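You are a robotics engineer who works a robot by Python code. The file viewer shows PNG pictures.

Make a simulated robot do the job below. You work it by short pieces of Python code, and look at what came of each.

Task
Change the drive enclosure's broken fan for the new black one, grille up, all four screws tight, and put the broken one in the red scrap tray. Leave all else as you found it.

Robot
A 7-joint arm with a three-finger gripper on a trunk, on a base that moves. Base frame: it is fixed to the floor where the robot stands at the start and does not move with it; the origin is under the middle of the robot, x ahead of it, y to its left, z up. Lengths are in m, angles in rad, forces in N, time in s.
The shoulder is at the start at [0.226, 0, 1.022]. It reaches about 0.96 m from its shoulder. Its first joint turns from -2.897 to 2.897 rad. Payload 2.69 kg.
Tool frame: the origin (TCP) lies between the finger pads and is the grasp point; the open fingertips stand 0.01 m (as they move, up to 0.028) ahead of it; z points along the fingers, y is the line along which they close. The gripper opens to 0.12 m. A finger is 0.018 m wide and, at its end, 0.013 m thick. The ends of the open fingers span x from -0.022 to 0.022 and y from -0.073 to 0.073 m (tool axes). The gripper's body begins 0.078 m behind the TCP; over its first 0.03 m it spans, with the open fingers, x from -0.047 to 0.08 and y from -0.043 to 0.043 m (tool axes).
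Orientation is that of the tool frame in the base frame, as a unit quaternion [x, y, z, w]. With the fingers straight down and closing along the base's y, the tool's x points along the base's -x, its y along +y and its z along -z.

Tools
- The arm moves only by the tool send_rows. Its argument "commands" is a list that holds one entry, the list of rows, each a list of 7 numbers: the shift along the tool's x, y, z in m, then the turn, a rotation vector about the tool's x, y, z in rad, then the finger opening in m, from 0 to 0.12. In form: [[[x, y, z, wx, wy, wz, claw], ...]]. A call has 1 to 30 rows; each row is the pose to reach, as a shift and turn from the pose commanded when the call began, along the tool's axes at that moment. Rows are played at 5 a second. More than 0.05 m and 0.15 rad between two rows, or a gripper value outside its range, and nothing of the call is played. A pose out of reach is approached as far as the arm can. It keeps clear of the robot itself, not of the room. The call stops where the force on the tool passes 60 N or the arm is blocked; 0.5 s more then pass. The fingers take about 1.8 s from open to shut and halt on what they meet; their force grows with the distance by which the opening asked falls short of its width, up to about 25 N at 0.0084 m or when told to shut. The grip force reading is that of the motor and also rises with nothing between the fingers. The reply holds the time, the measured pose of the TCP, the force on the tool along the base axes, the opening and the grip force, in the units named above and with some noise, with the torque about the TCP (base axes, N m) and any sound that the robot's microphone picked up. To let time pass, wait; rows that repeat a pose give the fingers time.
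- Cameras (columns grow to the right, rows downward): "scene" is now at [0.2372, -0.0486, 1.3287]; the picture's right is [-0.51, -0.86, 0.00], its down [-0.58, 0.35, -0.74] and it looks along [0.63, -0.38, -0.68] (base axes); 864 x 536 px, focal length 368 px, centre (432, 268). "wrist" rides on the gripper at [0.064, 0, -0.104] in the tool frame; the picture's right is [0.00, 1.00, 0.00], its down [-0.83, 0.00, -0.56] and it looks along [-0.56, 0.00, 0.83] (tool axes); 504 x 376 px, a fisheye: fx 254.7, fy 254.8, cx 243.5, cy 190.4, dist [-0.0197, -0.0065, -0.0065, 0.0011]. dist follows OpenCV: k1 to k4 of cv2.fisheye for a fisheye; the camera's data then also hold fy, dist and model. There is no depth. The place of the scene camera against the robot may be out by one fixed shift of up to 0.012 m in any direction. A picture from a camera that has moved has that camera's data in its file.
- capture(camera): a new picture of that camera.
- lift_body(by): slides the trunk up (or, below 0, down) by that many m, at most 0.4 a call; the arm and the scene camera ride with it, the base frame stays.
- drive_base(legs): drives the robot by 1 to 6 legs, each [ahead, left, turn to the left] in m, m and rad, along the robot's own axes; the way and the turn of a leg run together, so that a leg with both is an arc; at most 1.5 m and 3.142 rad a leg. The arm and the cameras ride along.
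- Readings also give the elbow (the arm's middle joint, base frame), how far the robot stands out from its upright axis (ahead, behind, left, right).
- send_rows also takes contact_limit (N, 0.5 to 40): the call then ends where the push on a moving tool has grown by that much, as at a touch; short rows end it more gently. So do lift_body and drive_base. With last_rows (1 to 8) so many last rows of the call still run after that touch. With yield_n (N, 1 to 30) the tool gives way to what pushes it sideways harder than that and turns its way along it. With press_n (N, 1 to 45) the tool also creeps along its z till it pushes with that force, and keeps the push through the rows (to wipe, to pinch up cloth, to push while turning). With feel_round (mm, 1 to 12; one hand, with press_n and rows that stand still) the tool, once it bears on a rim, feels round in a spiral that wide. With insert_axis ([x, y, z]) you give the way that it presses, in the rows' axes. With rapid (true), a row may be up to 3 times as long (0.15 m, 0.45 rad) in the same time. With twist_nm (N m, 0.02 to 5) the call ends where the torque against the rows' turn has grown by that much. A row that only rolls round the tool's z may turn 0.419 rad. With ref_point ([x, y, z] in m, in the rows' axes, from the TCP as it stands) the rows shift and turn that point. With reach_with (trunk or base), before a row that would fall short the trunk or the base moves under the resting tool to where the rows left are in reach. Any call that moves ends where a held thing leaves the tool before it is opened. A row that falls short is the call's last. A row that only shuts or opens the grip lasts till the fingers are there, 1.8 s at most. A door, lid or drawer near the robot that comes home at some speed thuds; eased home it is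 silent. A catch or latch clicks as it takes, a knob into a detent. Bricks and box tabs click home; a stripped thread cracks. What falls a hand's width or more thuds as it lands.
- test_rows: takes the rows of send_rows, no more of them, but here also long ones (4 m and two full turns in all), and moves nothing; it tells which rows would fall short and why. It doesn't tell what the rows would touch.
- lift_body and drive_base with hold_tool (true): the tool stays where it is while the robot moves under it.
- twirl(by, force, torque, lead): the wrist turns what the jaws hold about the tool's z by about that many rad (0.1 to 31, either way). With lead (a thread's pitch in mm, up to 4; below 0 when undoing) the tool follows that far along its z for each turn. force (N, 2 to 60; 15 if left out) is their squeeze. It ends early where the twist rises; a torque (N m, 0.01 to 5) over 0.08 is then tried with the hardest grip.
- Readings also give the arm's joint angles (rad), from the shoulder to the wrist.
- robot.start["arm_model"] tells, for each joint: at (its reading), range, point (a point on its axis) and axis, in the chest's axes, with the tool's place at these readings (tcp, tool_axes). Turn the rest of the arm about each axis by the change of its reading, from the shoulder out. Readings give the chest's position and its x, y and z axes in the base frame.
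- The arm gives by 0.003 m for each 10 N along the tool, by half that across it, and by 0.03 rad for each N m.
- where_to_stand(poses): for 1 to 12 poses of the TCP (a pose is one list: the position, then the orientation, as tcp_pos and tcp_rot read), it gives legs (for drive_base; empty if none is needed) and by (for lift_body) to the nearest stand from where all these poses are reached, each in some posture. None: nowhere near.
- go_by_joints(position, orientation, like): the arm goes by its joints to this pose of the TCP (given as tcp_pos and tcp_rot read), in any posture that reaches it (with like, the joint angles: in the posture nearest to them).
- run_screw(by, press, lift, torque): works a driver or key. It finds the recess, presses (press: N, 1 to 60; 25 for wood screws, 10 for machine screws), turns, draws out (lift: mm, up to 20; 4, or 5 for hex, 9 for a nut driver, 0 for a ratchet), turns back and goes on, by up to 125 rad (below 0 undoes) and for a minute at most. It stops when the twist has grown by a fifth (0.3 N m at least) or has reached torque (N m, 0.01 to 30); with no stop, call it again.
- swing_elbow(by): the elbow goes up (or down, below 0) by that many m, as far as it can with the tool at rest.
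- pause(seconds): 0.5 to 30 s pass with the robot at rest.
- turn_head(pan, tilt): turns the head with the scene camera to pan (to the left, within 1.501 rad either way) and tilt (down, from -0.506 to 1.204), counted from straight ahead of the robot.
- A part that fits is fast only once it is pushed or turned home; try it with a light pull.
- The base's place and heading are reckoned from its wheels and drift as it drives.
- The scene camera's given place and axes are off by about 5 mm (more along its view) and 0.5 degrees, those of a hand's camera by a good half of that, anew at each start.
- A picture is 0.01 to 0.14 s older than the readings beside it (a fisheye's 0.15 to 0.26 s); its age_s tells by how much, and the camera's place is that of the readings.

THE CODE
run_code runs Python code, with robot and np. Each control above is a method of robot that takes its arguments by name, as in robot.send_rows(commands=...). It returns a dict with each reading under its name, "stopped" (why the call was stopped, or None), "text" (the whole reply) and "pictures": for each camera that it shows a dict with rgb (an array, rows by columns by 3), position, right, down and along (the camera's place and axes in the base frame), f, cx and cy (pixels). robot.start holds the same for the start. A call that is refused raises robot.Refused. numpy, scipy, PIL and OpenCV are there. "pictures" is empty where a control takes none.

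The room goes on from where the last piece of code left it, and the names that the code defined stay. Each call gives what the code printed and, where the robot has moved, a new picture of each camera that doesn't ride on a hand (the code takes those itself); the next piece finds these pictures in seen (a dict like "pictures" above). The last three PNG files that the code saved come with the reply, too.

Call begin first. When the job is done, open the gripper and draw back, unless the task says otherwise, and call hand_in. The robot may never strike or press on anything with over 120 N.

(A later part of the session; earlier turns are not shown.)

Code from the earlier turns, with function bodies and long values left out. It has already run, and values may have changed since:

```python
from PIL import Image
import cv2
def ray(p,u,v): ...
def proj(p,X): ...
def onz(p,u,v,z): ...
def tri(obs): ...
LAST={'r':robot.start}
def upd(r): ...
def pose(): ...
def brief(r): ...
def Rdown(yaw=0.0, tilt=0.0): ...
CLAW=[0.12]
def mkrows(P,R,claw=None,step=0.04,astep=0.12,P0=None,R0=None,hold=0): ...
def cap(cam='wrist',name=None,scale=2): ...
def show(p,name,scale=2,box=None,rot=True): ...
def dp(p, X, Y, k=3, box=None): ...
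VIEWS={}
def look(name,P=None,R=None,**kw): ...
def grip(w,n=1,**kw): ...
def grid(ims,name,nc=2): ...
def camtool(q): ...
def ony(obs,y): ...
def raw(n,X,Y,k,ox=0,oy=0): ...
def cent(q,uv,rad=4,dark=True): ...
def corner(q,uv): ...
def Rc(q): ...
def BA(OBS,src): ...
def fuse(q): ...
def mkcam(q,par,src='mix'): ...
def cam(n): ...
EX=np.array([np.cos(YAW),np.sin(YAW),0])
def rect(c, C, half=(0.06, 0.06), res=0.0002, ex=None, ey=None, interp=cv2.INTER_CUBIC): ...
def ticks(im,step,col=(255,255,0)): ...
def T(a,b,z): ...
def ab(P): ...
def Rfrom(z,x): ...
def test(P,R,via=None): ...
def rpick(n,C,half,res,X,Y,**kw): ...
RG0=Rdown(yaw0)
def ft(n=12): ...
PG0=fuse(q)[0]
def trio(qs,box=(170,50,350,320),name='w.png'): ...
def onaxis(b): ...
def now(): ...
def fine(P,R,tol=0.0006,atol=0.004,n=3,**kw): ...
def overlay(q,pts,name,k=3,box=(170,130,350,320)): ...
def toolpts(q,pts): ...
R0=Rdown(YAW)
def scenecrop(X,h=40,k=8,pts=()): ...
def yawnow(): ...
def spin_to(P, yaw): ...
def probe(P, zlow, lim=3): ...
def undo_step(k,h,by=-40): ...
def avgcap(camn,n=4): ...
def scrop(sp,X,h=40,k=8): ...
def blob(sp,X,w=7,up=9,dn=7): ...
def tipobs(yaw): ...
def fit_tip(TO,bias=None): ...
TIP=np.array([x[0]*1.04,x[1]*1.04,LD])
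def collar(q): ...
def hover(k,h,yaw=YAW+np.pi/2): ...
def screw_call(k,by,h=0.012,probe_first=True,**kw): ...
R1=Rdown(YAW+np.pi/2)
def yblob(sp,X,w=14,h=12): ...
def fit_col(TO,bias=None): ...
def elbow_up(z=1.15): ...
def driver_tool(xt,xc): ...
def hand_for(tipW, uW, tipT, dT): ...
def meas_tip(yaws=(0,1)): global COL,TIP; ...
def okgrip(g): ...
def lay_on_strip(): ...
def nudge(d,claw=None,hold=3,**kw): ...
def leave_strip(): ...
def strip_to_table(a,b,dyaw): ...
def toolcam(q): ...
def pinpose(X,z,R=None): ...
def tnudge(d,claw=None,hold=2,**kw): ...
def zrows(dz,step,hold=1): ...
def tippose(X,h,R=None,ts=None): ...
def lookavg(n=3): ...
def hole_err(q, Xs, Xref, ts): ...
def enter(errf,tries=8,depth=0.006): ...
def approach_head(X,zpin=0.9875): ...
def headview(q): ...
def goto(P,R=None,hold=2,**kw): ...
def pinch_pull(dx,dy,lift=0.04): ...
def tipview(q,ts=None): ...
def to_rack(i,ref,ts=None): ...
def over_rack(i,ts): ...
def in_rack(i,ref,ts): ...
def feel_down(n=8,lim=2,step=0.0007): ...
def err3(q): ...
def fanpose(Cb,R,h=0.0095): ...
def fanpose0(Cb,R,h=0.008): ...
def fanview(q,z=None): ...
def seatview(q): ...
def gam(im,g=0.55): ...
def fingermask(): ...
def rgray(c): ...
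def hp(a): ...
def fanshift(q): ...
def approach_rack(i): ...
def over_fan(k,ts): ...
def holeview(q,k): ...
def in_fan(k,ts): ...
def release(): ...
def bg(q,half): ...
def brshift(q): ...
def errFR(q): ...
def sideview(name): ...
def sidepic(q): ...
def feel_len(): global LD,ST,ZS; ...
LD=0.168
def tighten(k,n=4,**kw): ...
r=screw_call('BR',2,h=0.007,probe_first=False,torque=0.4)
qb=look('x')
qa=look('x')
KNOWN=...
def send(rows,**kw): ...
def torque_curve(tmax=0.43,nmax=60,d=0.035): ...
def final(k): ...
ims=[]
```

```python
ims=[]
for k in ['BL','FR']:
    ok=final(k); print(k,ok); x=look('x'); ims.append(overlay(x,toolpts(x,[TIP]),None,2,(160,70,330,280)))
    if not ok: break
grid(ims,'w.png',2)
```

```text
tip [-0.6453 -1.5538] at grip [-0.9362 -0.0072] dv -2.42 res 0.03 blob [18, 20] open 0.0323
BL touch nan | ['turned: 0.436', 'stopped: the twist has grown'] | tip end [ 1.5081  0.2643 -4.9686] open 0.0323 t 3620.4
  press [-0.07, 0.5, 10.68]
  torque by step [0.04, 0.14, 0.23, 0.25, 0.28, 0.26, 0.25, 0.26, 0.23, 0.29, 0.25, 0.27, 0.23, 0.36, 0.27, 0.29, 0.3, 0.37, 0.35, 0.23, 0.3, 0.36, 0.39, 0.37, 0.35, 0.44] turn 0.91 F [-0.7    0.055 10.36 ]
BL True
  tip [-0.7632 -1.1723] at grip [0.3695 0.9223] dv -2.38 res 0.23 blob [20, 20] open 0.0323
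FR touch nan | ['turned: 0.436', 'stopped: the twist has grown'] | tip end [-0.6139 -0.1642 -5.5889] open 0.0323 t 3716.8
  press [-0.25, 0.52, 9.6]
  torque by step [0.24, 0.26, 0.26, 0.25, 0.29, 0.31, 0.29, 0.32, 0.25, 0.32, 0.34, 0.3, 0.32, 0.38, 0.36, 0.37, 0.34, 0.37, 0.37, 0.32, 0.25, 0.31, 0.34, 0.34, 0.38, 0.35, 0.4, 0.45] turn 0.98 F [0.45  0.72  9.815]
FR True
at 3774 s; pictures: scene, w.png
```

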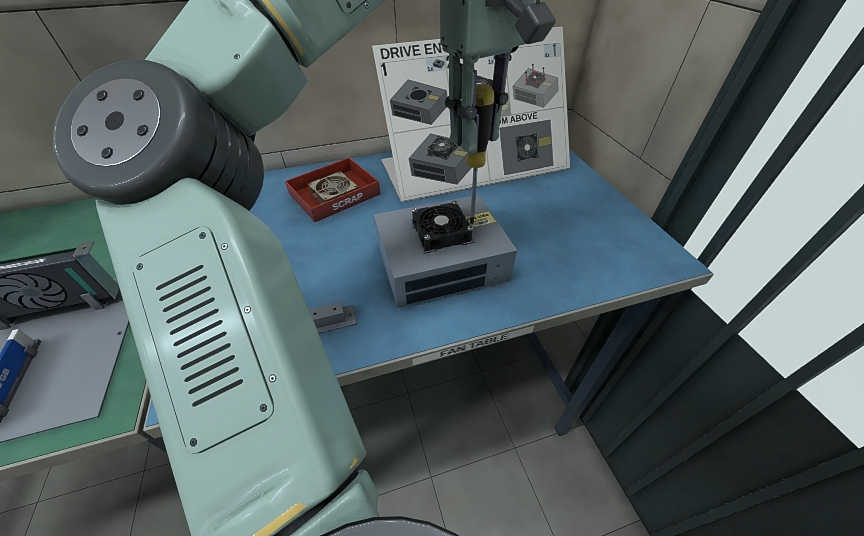

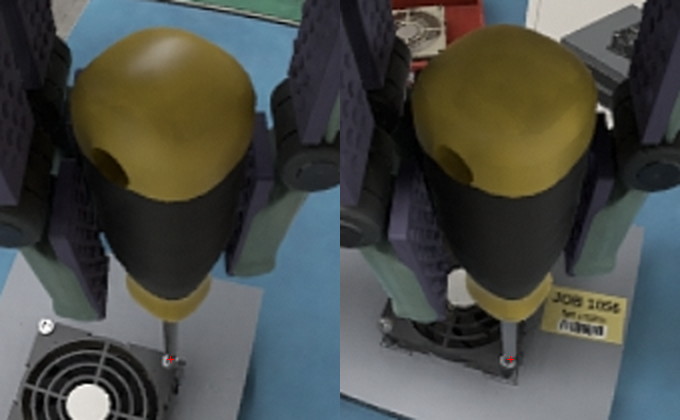

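```python
def final(k,tmax=0.48,nmax=16):
    g=meas_tip()
    if not okgrip(g): print('grip off'); return False
    r=screw_call(k,1,h=0.006,probe_first=False,torque=0.35)
    if not(r['stopped'] and 'twist' in r['stopped']): return False
    return torque_curve(tmax,nmax)
ims=[]
for k in ['BL','FR']:
    ok=final(k); print(k,ok); x=look('x'); ims.append(overlay(x,toolpts(x,[TIP]),None,2,(160,70,330,280)))
    if not ok: break
grid(ims,'w.png',2)
```

```text
tip [-0.1783 -1.1211] at grip [-1.1835  0.3613] dv -2.24 res 0.32 blob [18, 20] open 0.0323
BL touch nan | ['turned: 0.0', 'stopped: the twist has grown'] | tip end [ 1.6283  0.3283 -6.4978] open 0.0323 t 3817.8
  press [0.09, 0.43, 10.86]
  torque by step [-0.0, 0.14, 0.46, 0.35, 0.39, 0.49] turn 0.21 F [-0.28   0.295 11.085]
BL True
  tip [-0.0682  0.0908] at grip [-0.9831  1.3249] dv -2.96 res 0.30 blob [18, 21] open 0.0323
FR touch nan | ['turned: 0.07', 'stopped: the twist has grown'] | tip end [ 0.2764 -0.5419 -5.3417] open 0.0322 t 3879.7
  press [-0.39, 0.32, 11.07]
  torque by step [0.01, 0.03, 0.22, 0.38, 0.35, 0.39, 0.41, 0.41, 0.41, 0.35, 0.34, 0.42, 0.36, 0.37, 0.31, 0.29] turn 0.56 F [-0.54   0.395  6.63 ]
FR False
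at 3916 s; pictures: scene, w.png
```

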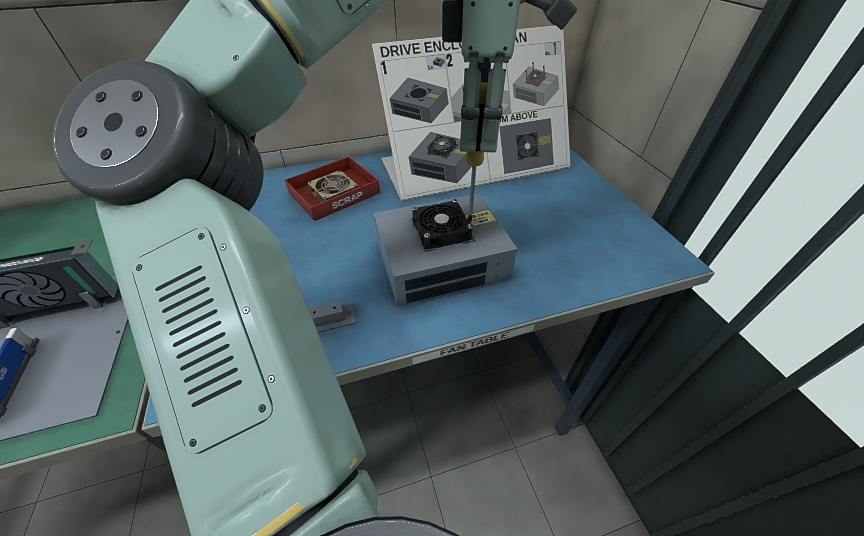

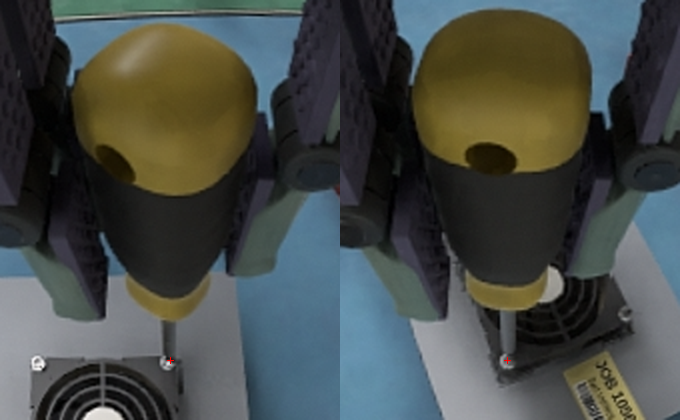

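```python
g=meas_tip(); print(okgrip(g))
feel_len(); ST=T(0.612,-0.227,0.9715+LD); g=meas_tip()
```

```text
tip [-3.1281  0.6674] at grip [-1.8647  1.1532] dv -3.77 res 0.28 blob [21, 25] open 0.0312
True
driver length 0.1614294053603207 True
elbow [0.4245 0.0925 1.2345] [-0.918, 2.128, 1.216, 1.477, 1.005, 1.92, 0.796]
elbow [0.4554 0.0499 1.238 ] [-0.737, 2.129, 1.119, 1.632, 0.948, 1.916, 0.421]
  tip [-1.586   0.5462] at grip [-0.2814  0.789 ] dv -0.75 res 0.19 blob [21, 23] open 0.0312
at 3950 s; pictures: scene
```

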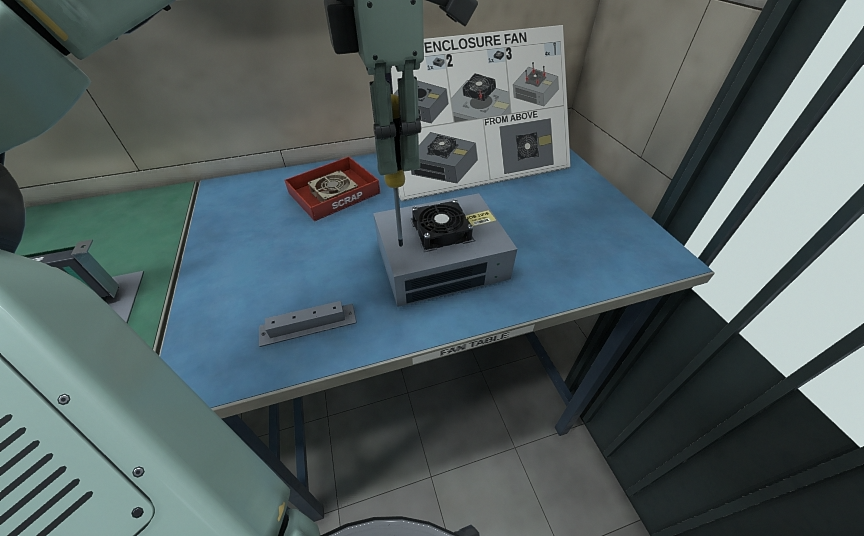

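```python
def holeu(q=None,guess=None):
    q=cap('wrist') if q is None else q
    a=q['rgb'].astype(float); yel=a[...,0]-a[...,2]>0.35*a[...,0]
    g=cv2.GaussianBlur(a[...,0].astype(np.float32),(0,0),1.2)
    sub=g[185:235,205:300]; ch=(a[...,0]-a[...,2])[185:235,205:300]/(a[...,0][185:235,205:300]+6)
    top=np.percentile(sub[ch>0.35],70)
    m=((sub<0.5*top)&(ch>0.3)).astype(np.uint8); m=cv2.morphologyEx(m,cv2.MORPH_OPEN,np.ones((4,4)))
    n,lab,st,ce=cv2.connectedComponentsWithStats(m)
    if n<2: return np.nan
    i=1+np.argmax(st[1:,4]); return ce[i][0]+205
print(holeu(),holeu(VIEWS['ha2']))
def torque_curve(tmax=0.55,nmax=40,d=0.035):
    for i in range(8):
        r=tnudge([0,0,0.0008],hold=2)
        if r['mean force'][2]>9: break
    u0=holeu(); tot=0; out=[]; why='steps'
    for i in range(nmax):
        r=send([[0,0,0,0,0,d,0.0]]*3,ref_point=[float(x) for x in TIP]); tot+=d
        F,M=ft(2); tz=pose()[1].apply([0,0,1]); tq=-(M@tz); du=holeu()-u0; out.append('%.2f/%.0f'%(tq,du))
        if tq>tmax: why='torque'; break
        if abs(du)>6: why='handle slips'; break
        if F[2]<6.5: tnudge([0,0,0.0007],hold=1)
        if LAST['r']['joint angles'][6]>2.8: break
    print('  torque/handle px',' '.join(out),'| turn %.2f'%tot,why)
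    send([[0,0,-0.001,0,0,-0.08,0.0]]*2,ref_point=[float(x) for x in TIP])
    send(zrows(0.012,0.002))
    return why
r=screw_call('BR',1,h=0.006,probe_first=False,torque=0.3)
if r['stopped'] and 'twist' in r['stopped']: torque_curve()
x=look('x'); overlay(x,toolpts(x,[TIP]),'w.png',2,(160,70,330,280));
```

```text
255.06 264.69879518072287
BR touch nan | ['turned: 0.07', 'stopped: the twist has grown'] | tip end [-0.0772 -0.8844 -2.3838] open 0.0319 t 3980.6
  torque/handle px 0.04/-0 0.01/0 0.38/0 0.61/-1 | turn 0.14 torque
at 3995 s; pictures: scene, w.png
```

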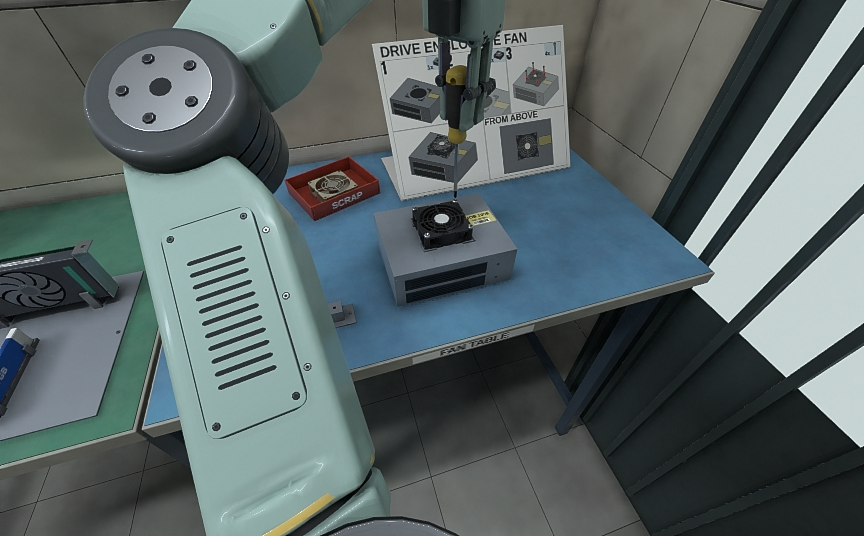

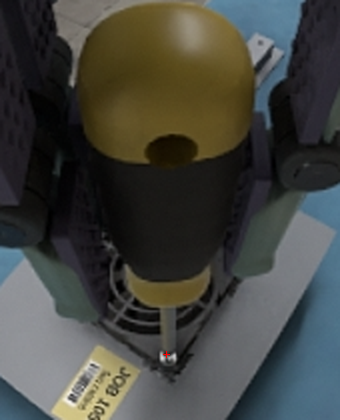

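```python
for k in ['FR','BL']:
    g=meas_tip()
    if not okgrip(g): print('grip off'); break
    r=screw_call(k,1,h=0.006,probe_first=False,torque=0.3)
    if r['stopped'] and 'twist' in r['stopped']: torque_curve(tmax=0.5,nmax=20)
    else: break
x=look('x'); overlay(x,toolpts(x,[TIP]),'w.png',2,(160,70,330,280));
```

```text
tip [-2.9182  0.1523] at grip [-1.9689 -0.3456] dv -1.26 res 0.34 blob [19, 23] open 0.0319
FR touch nan | ['turned: 0.0', 'stopped: the twist has grown'] | tip end [ 0.4292  0.2928 -2.7668] open 0.0324 t 4036.0
  torque/handle px 0.02/0 0.03/0 0.41/0 0.57/-1 | turn 0.14 torque
  tip [-3.8344  0.4016] at grip [-0.9841 -0.6594] dv -1.75 res 0.19 blob [21, 22] open 0.0331
BL touch nan | ['turned: 0.0', 'stopped: the twist has grown'] | tip end [ 1.1349 -0.1598 -3.1575] open 0.0323 t 4089.6
  torque/handle px 0.03/0 0.02/0 0.10/-0 0.23/-1 0.27/-2 0.27/-4 0.31/-5 0.29/-6 0.43/-7 | turn 0.32 handle slips
at 4114 s; pictures: scene, w.png
```

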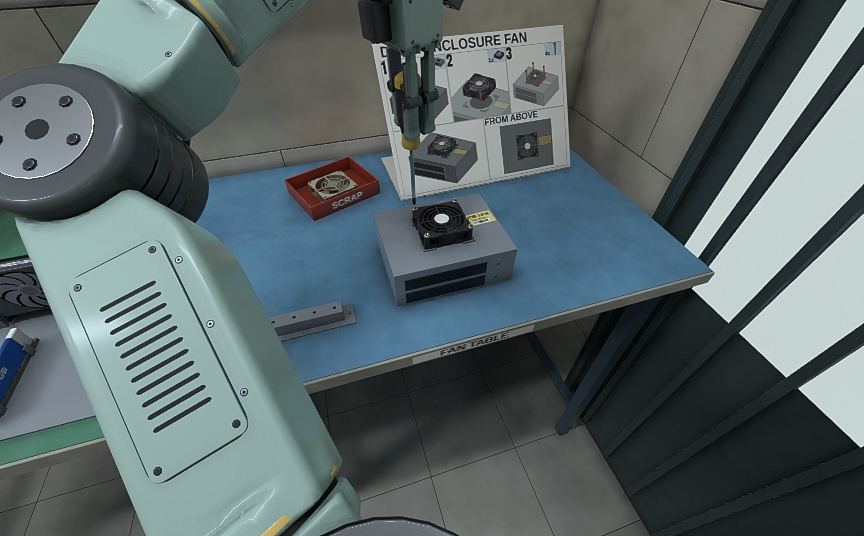

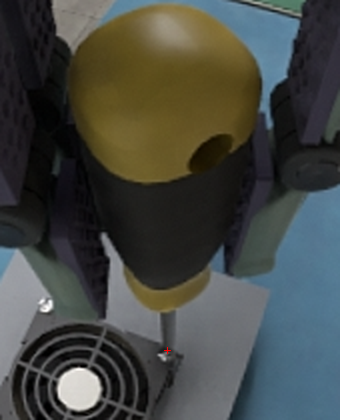

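```python
g=meas_tip(); feel_len(); ST=T(0.612,-0.227,0.9715+LD); g=meas_tip()
d=np.array([TIP[0]-COL[0],TIP[1]-COL[1],0.106]); d/=np.linalg.norm(d)
uW=T(0,-np.cos(0.066),-np.sin(0.066)); tipW=T(0.616,-0.3615,0.9402)
Pp,Rp=hand_for(tipW,uW,TIP,d); Pp=Pp+EX*(0.615-Pp@EX); print(ab(Pp))
goto(T(0.62,-0.17,1.14),R1,quiet=True)
goto(T(0.62,-0.17,1.12),Rp,astep=0.08,quiet=True); elbow_up()
goto(Pp+[0,0,0.04],Rp,step=0.015,quiet=True); elbow_up(1.11)
fine(Pp+[0,0,0.028],Rp); q=lookavg(6); VIEWS['side5']=q
grid(sidepic(q),'w2.png',1)
r=goto(Pp+[0,0,0.005],Rp,step=0.002,contact_limit=2.5,quiet=True)
if not r['stopped']:
    fine(Pp+[0,0,0.005],Rp,contact_limit=2.5)
    r=send(zrows(-0.008,0.0007),contact_limit=2.5); print(r['stopped'])
    feel_down(8,0.0)
p,rr,q0=now(); print(ab(p),'tip',ab(p+rr.apply(TIP)),ft(2))
```

```text
tip [-4.3463  1.3511] at grip [1.1617 0.7353] dv -2.07 res 0.02 blob [16, 18] open 0.0321
driver length 0.15894050139041704 True
elbow [0.4141 0.0883 1.2444] [-0.935, 2.162, 1.253, 1.484, 0.976, 1.881, 0.82]
elbow [0.4433 0.0504 1.2478] [-0.763, 2.159, 1.145, 1.642, 0.922, 1.881, 0.447]
  tip [-3.7367  0.1263] at grip [ 2.5556 -0.5416] dv -0.54 res 0.07 blob [15, 21] open 0.0321
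[ 0.615  -0.2027  0.9477]
elbow [0.288  0.212  1.1485] [-1.459, 1.89, 1.539, 1.967, -0.333, 1.058, 1.667]
elbow [0.3164 0.2182 1.0854] [-1.377, 1.723, 1.785, 2.053, -0.211, 0.923, 1.883]
stopped in row 5: the force on the tool changed by as much as was asked; the commanded pose now lies on the row's line, as far along as the tool got
felt [ 0.614  -0.2033  0.9523] [0.32, 0.02, 2.49]
[ 0.6138 -0.2034  0.9525] tip [ 0.6144 -0.3622  0.9451] (array([ 0.41 , -0.11 ,  2.525]), array([ 0.015, -0.005, -0.005]))
at 4178 s; pictures: scene, w2.png
```

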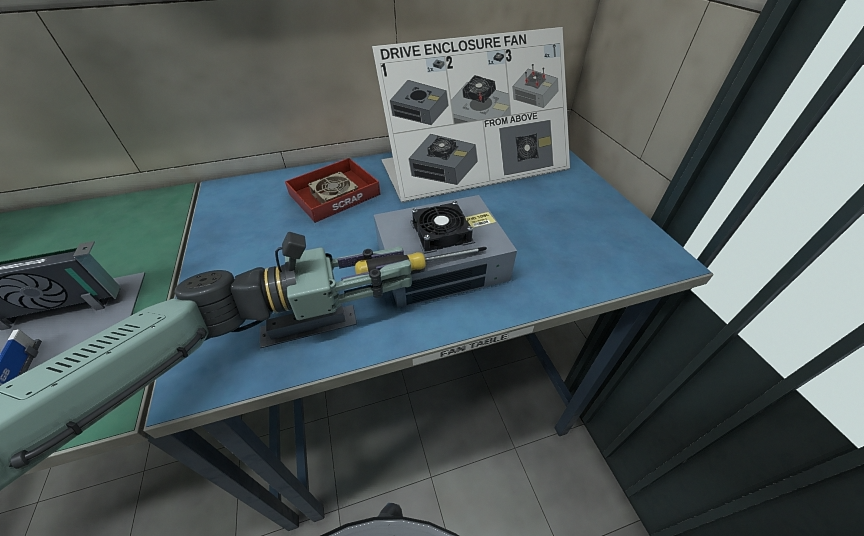

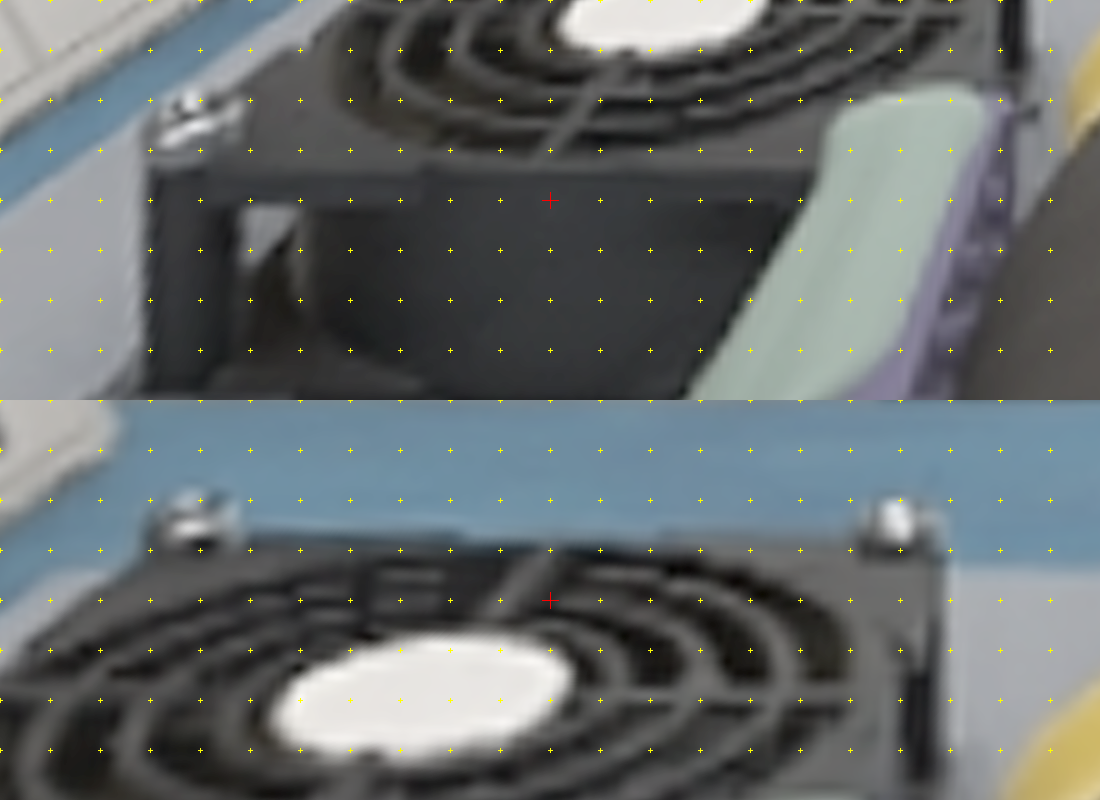

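```python
nudge([0,0,0.0005],hold=1)
r=send([[0,0,0,0,-0.007*i,0,0.0] for i in (1,2,3,3,3)],ref_point=[-0.015,0,0.009]); print(r['mean force'],r['moment'])
q0=look('t0')
grip(0.033); grip(0.037); q1=look('t1'); grip(0.043); upd(robot.pause(seconds=2)); q2=look('t2'); print(LAST['r']['mean force'])
grid([overlay(x,toolpts(x,[TIP]),None,2,(150,70,340,300)) for x in (q0,q1,q2)],'w.png',3)
```

```text
[0.26, -0.22, 3.16] [-0.09, -0.01, 0.03]
[-0.16, -0.27, 0.14]
at 4185 s; pictures: scene, w.png
```

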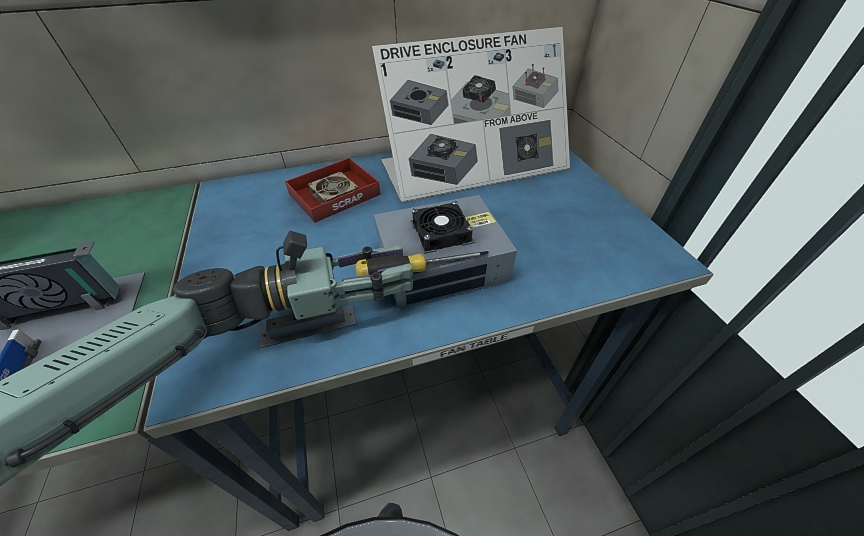

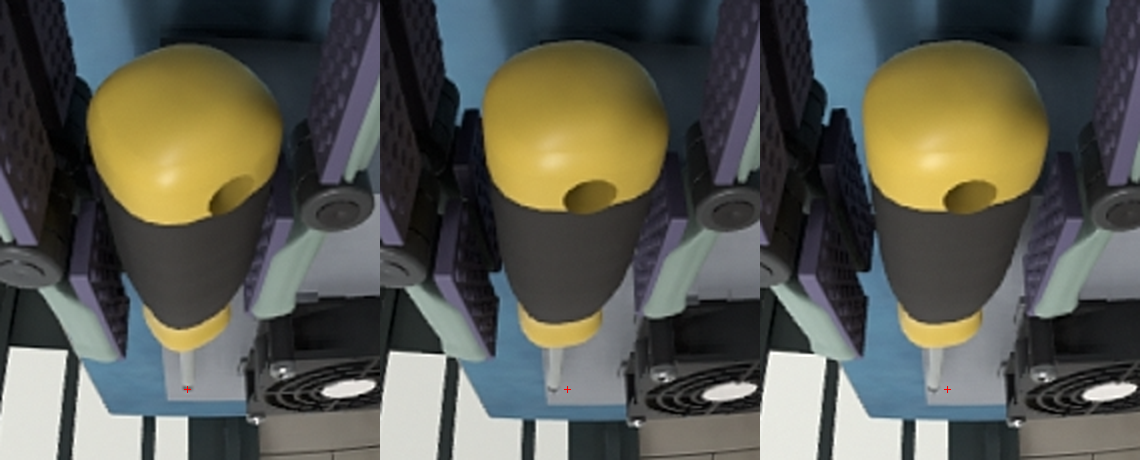

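```python
print(PG0, ab(PG0), RG0)
print(pose())
```

```text
[ 0.5051 -0.7371  0.8897] [ 0.6659 -0.5959  0.8897] Rotation.from_matrix(array([[-0.1635, -0.9865,  0.    ],
                            [-0.9865,  0.1635,  0.    ],
                            [-0.    ,  0.    , -1.    ]]))
(array([ 0.5469, -0.344 ,  0.9518]), Rotation.from_matrix(array([[-0.0137, -0.9728, -0.2313],
                            [-0.0397,  0.2317, -0.972 ],
                            [ 0.9991, -0.0042, -0.0418]])))
at 4185 s; pictures: none, as the robot has not moved
```

```python
q=look('pre_leave'); show(q,'w.png',2); print(ab(q['tcp']), LAST['r']['opening'])
```

```text
[ 0.613  -0.2041  0.9518] 0.0429
at 4186 s; pictures: scene, w.png
```

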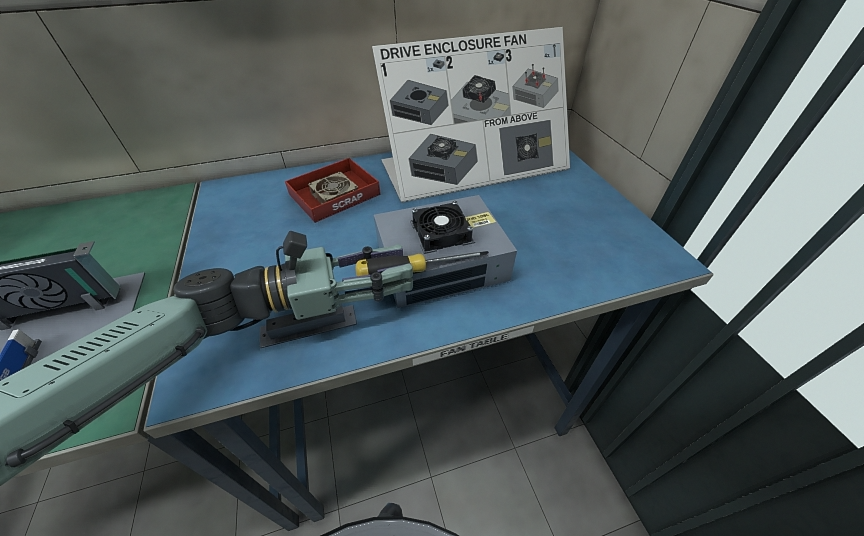

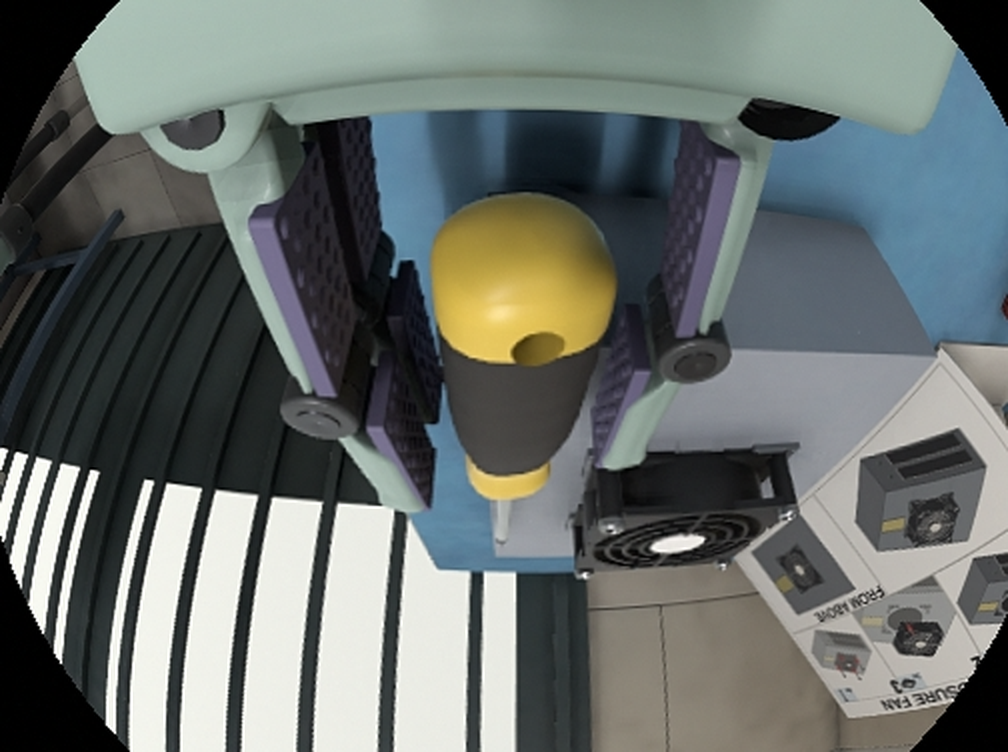

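```python
q=leave_strip(); q=look('strip2')
ticks(rect(cam(q),T(0.617,-0.255,0.948),(0.035,0.13),0.0002),50).save('a.png'); show(q,'w.png',2)
```

```text
elbow [0.4306 0.1056 1.2101] [-0.922, 2.026, 1.134, 1.794, 1.002, 1.847, 0.501]
at 4204 s; pictures: scene, a.png, w.png
```

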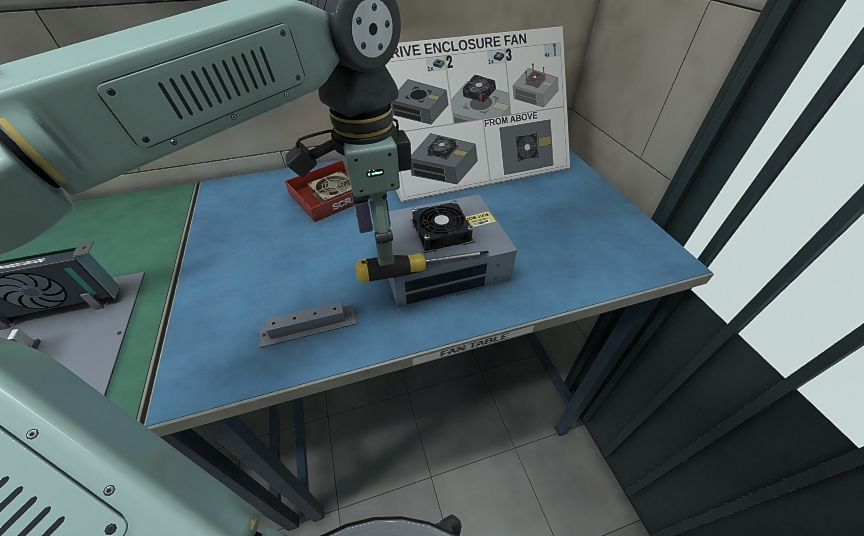

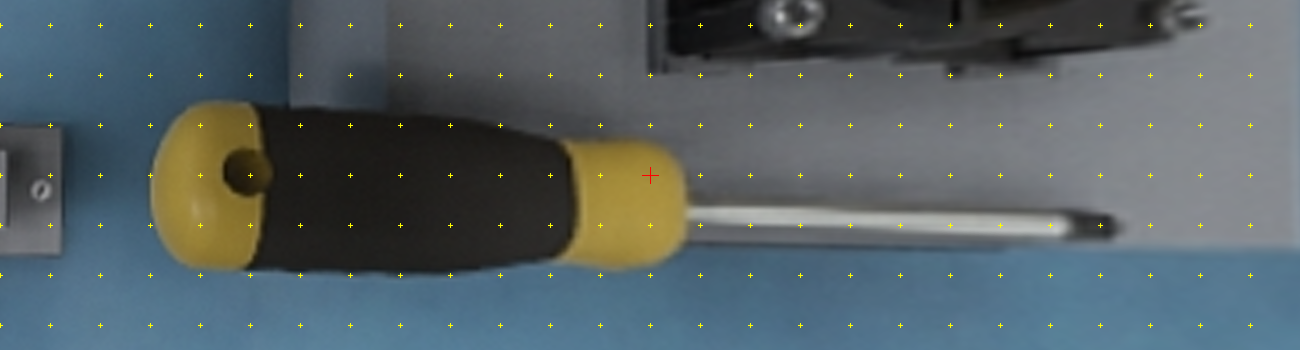

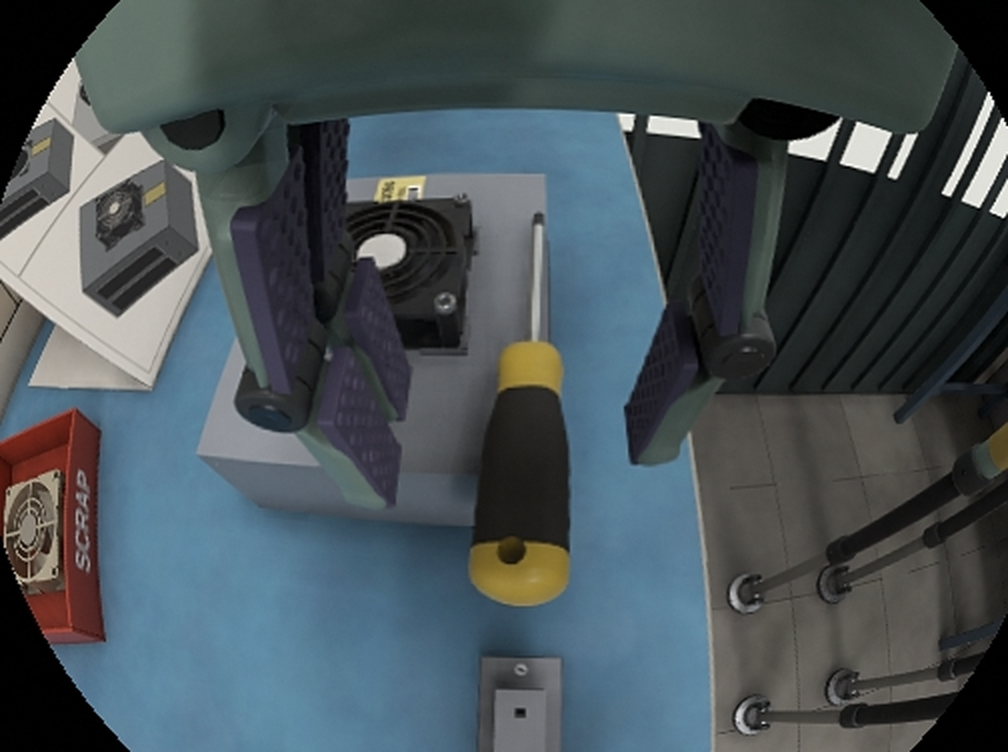

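```python
q=strip_to_table(0.6138,-0.200,-0.046)
show(q,'w.png',2)
ticks(rect(cam(q),T(0.662,-0.54,0.872),(0.045,0.13),0.0002),50).save('a.png')
```

```text
grip 0.0335 24.9 [0.08, 0.32, -0.05]
time:4222.4 | tcp_pos:[0.4954, -0.7377, 1.037] | tcp_rot:[-0.647, 0.762, 0.0, 0.001] | force:[-0.4, -0.4, -1.8] | moment:[-0.05, 0.02, -0.02] | opening:0.0335 | grasp_force:25.2 | joint angles:[0.394, 1.888, 1.435, 0.782, 1.436, 1.89, 0.264] | elbow:[0.4266, -0.4038, 1.1541] | stopped:None
   >> mean force: [0.47, -0.36, -0.72]
   >> joints allow a turn about the tool's z of: [2.618, -3.316]
   miss 0.0047 0.002
down [ 0.6667 -0.595   0.8899] [0.26, -0.28, 2.44]
at 4240 s; pictures: scene, w.png, a.png
```

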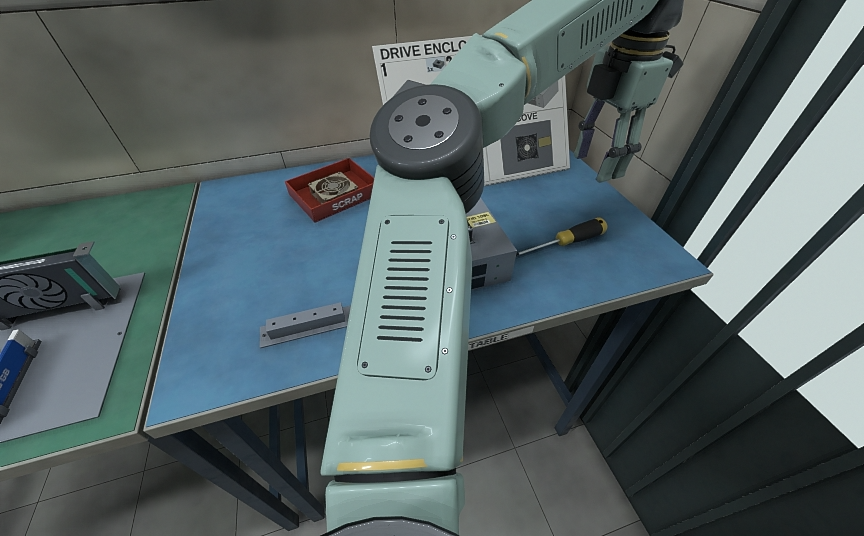

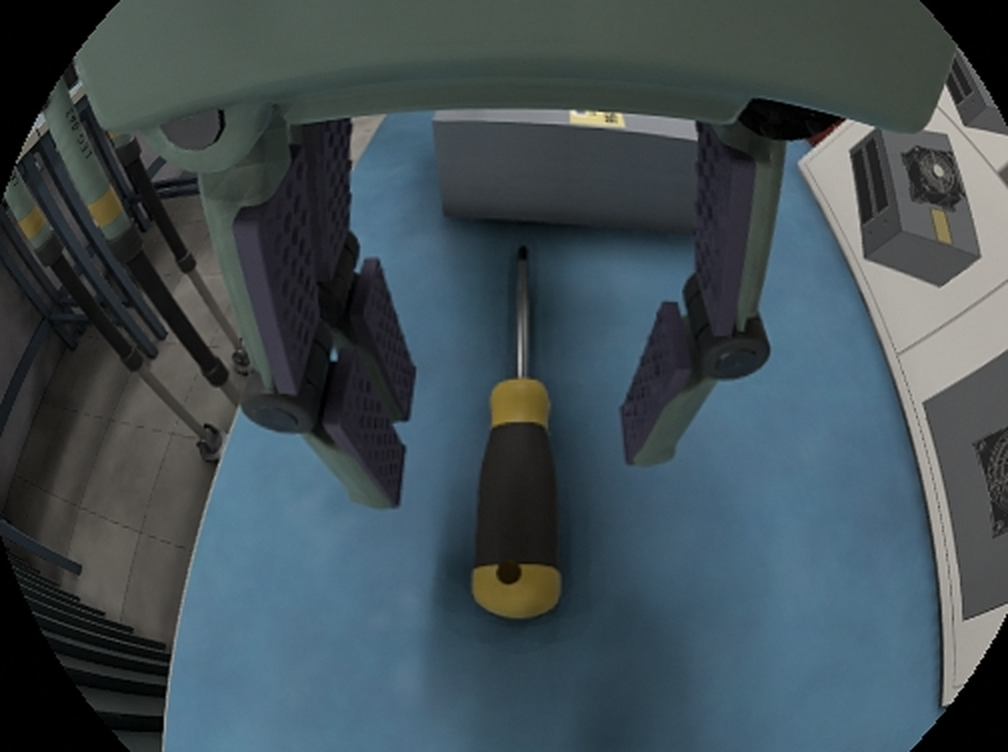

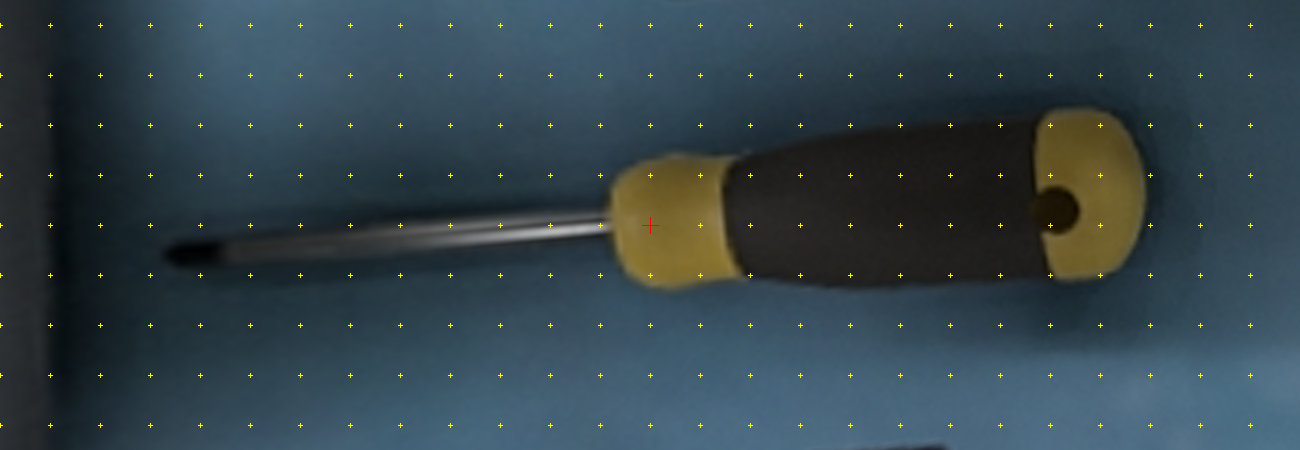

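```python
goto(T(0.62,-0.35,1.08),R0,claw=0.12,quiet=True)
q=look('final_top',T(0.67,-0.31,1.06),R0)
rect(cam(q),T(0.682,-0.309,0.958),(0.06,0.06),0.00015).save('t.png')
q=sideview('final_side')
show(q,'w.png',2)
grid(sidepic(q),'a.png',1)
```

```text
elbow [0.3233 0.2036 1.1408] [-1.347, 1.876, 1.71, 1.827, -0.281, 1.126, 1.765]
elbow [0.3521 0.2001 1.0945] [-1.269, 1.759, 1.819, 1.805, -0.213, 1.072, 1.854]
elbow [0.431  0.1142 1.1982] [-0.925, 1.998, 1.147, 1.792, 1.042, 1.841, 0.525]
at 4264 s; pictures: scene, t.png, w.png, a.png
```

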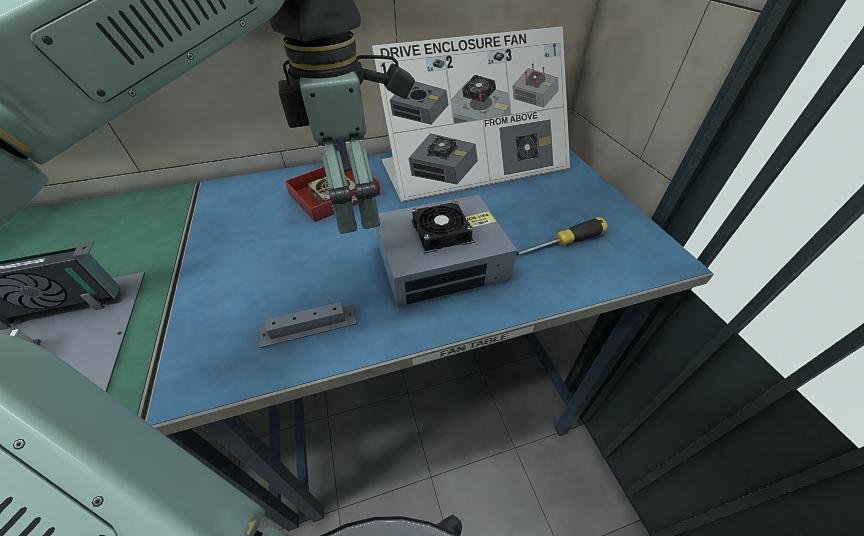

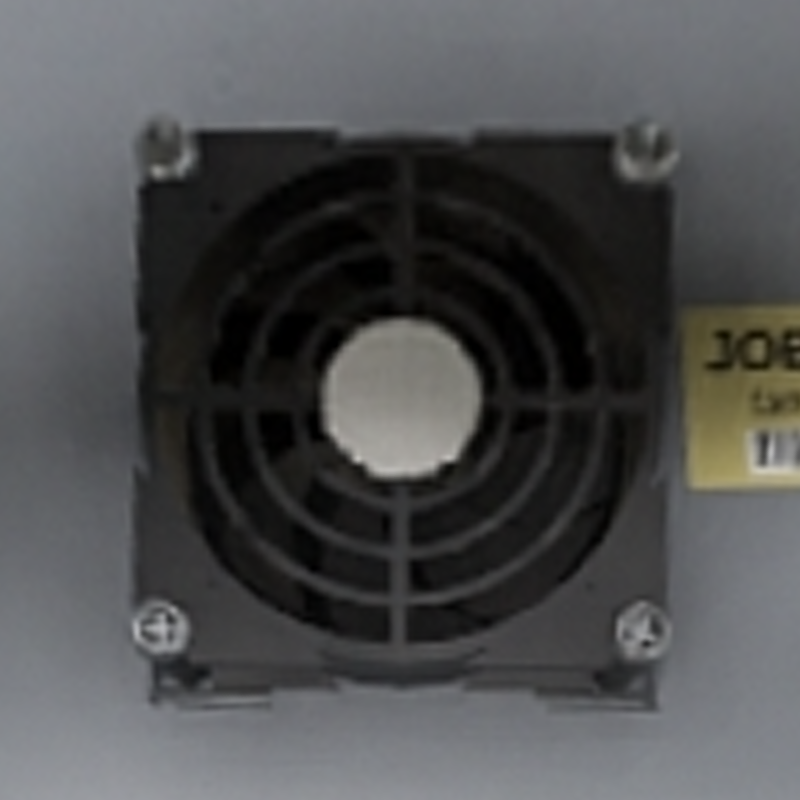

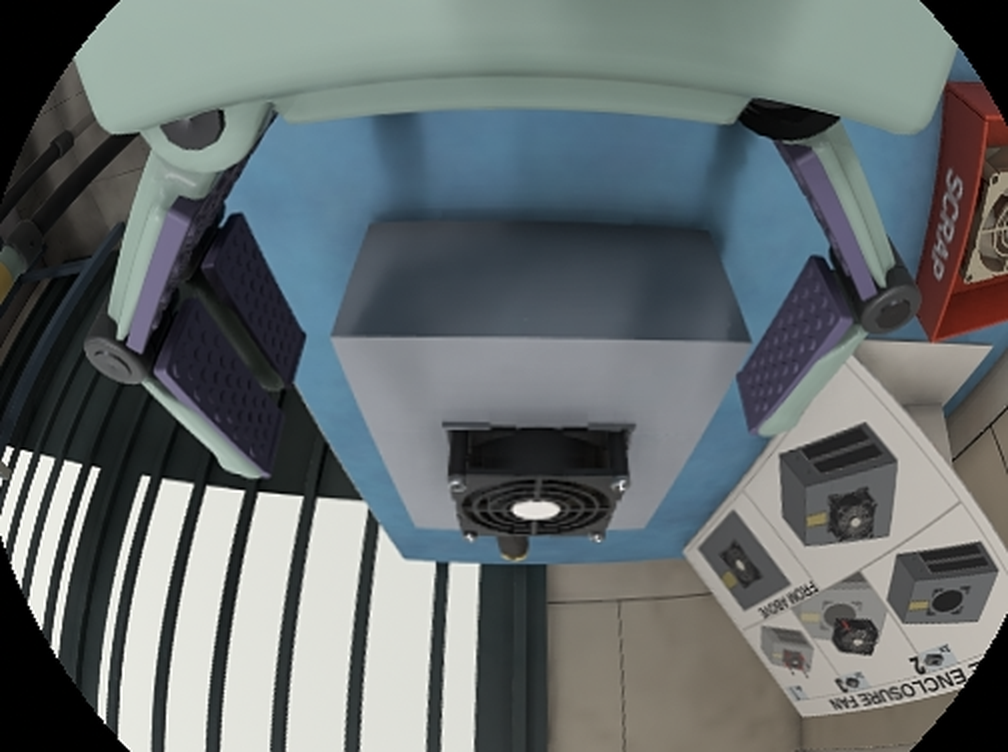

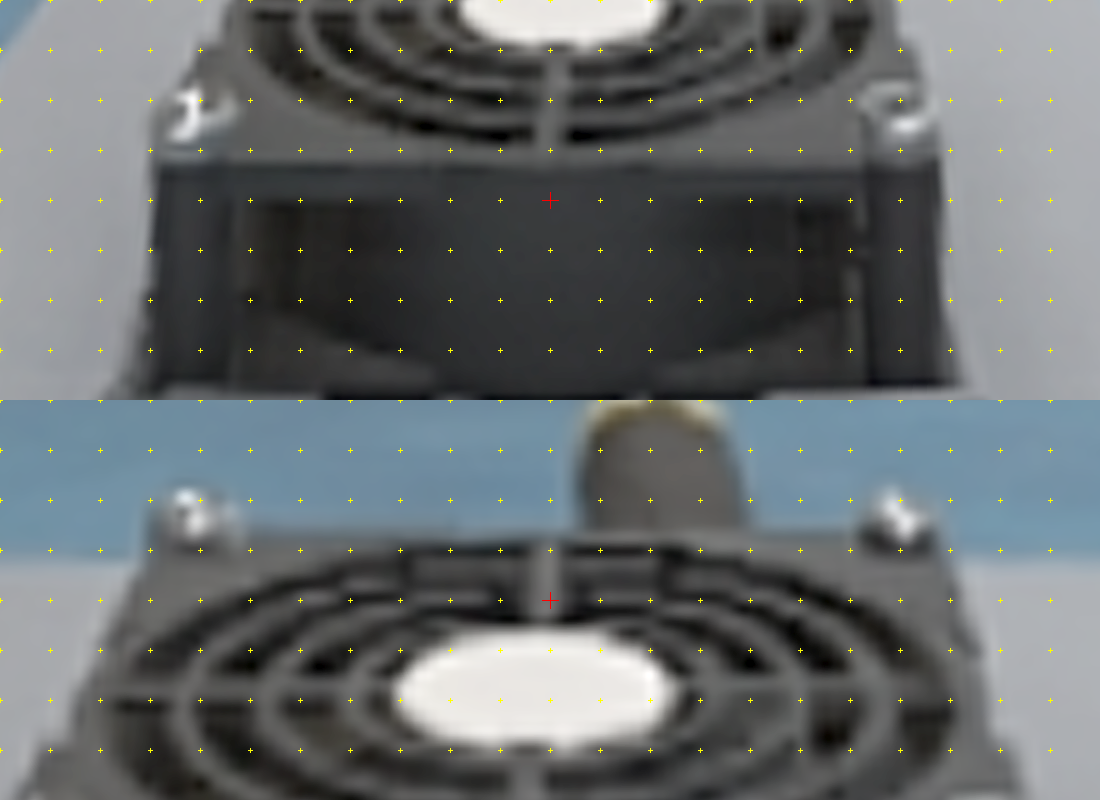

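```python
goto(T(0.52,-0.12,1.10),R0,claw=0.12,quiet=True)
r=upd(robot.pause(seconds=2)); brief(r)
sp=robot.capture(camera='scene')['pictures']['scene']
s0=robot.start['pictures']['scene']
print(s0['position'],sp['position'],s0['along'],sp['along'])
Image.fromarray(np.vstack([s0['rgb'],sp['rgb']])).save('cmp.png')
print([k for k in VIEWS if 'side' in k or k.startswith('s')])
```

```text
time:4269.2 | tcp_pos:[0.4773, -0.2405, 1.1002] | tcp_rot:[0.117, 0.993, 0.001, 0.0] | force:[-0.2, 0.1, -0.1] | moment:[-0.05, -0.02, 0.04] | opening:0.1203 | grasp_force:0.1 | joint angles:[-1.194, 1.941, 0.883, 2.068, 0.878, 1.929, 1.988] | elbow:[0.3877, 0.0817, 1.1901] | stopped:None
   >> mean force: [0.05, 0.25, 0.12]
[ 0.2372 -0.0486  1.3287] [ 0.1858 -0.2018  1.3404] [ 0.6314 -0.378  -0.6771] [ 0.5947 -0.364  -0.7169]
['s1', 's2', 'side1', 'side2', 'sc1', 'seat', 'side3', 'side4', 'side5', 'strip2', 'final_side']
at 4269 s; pictures: scene, cmp.png
```

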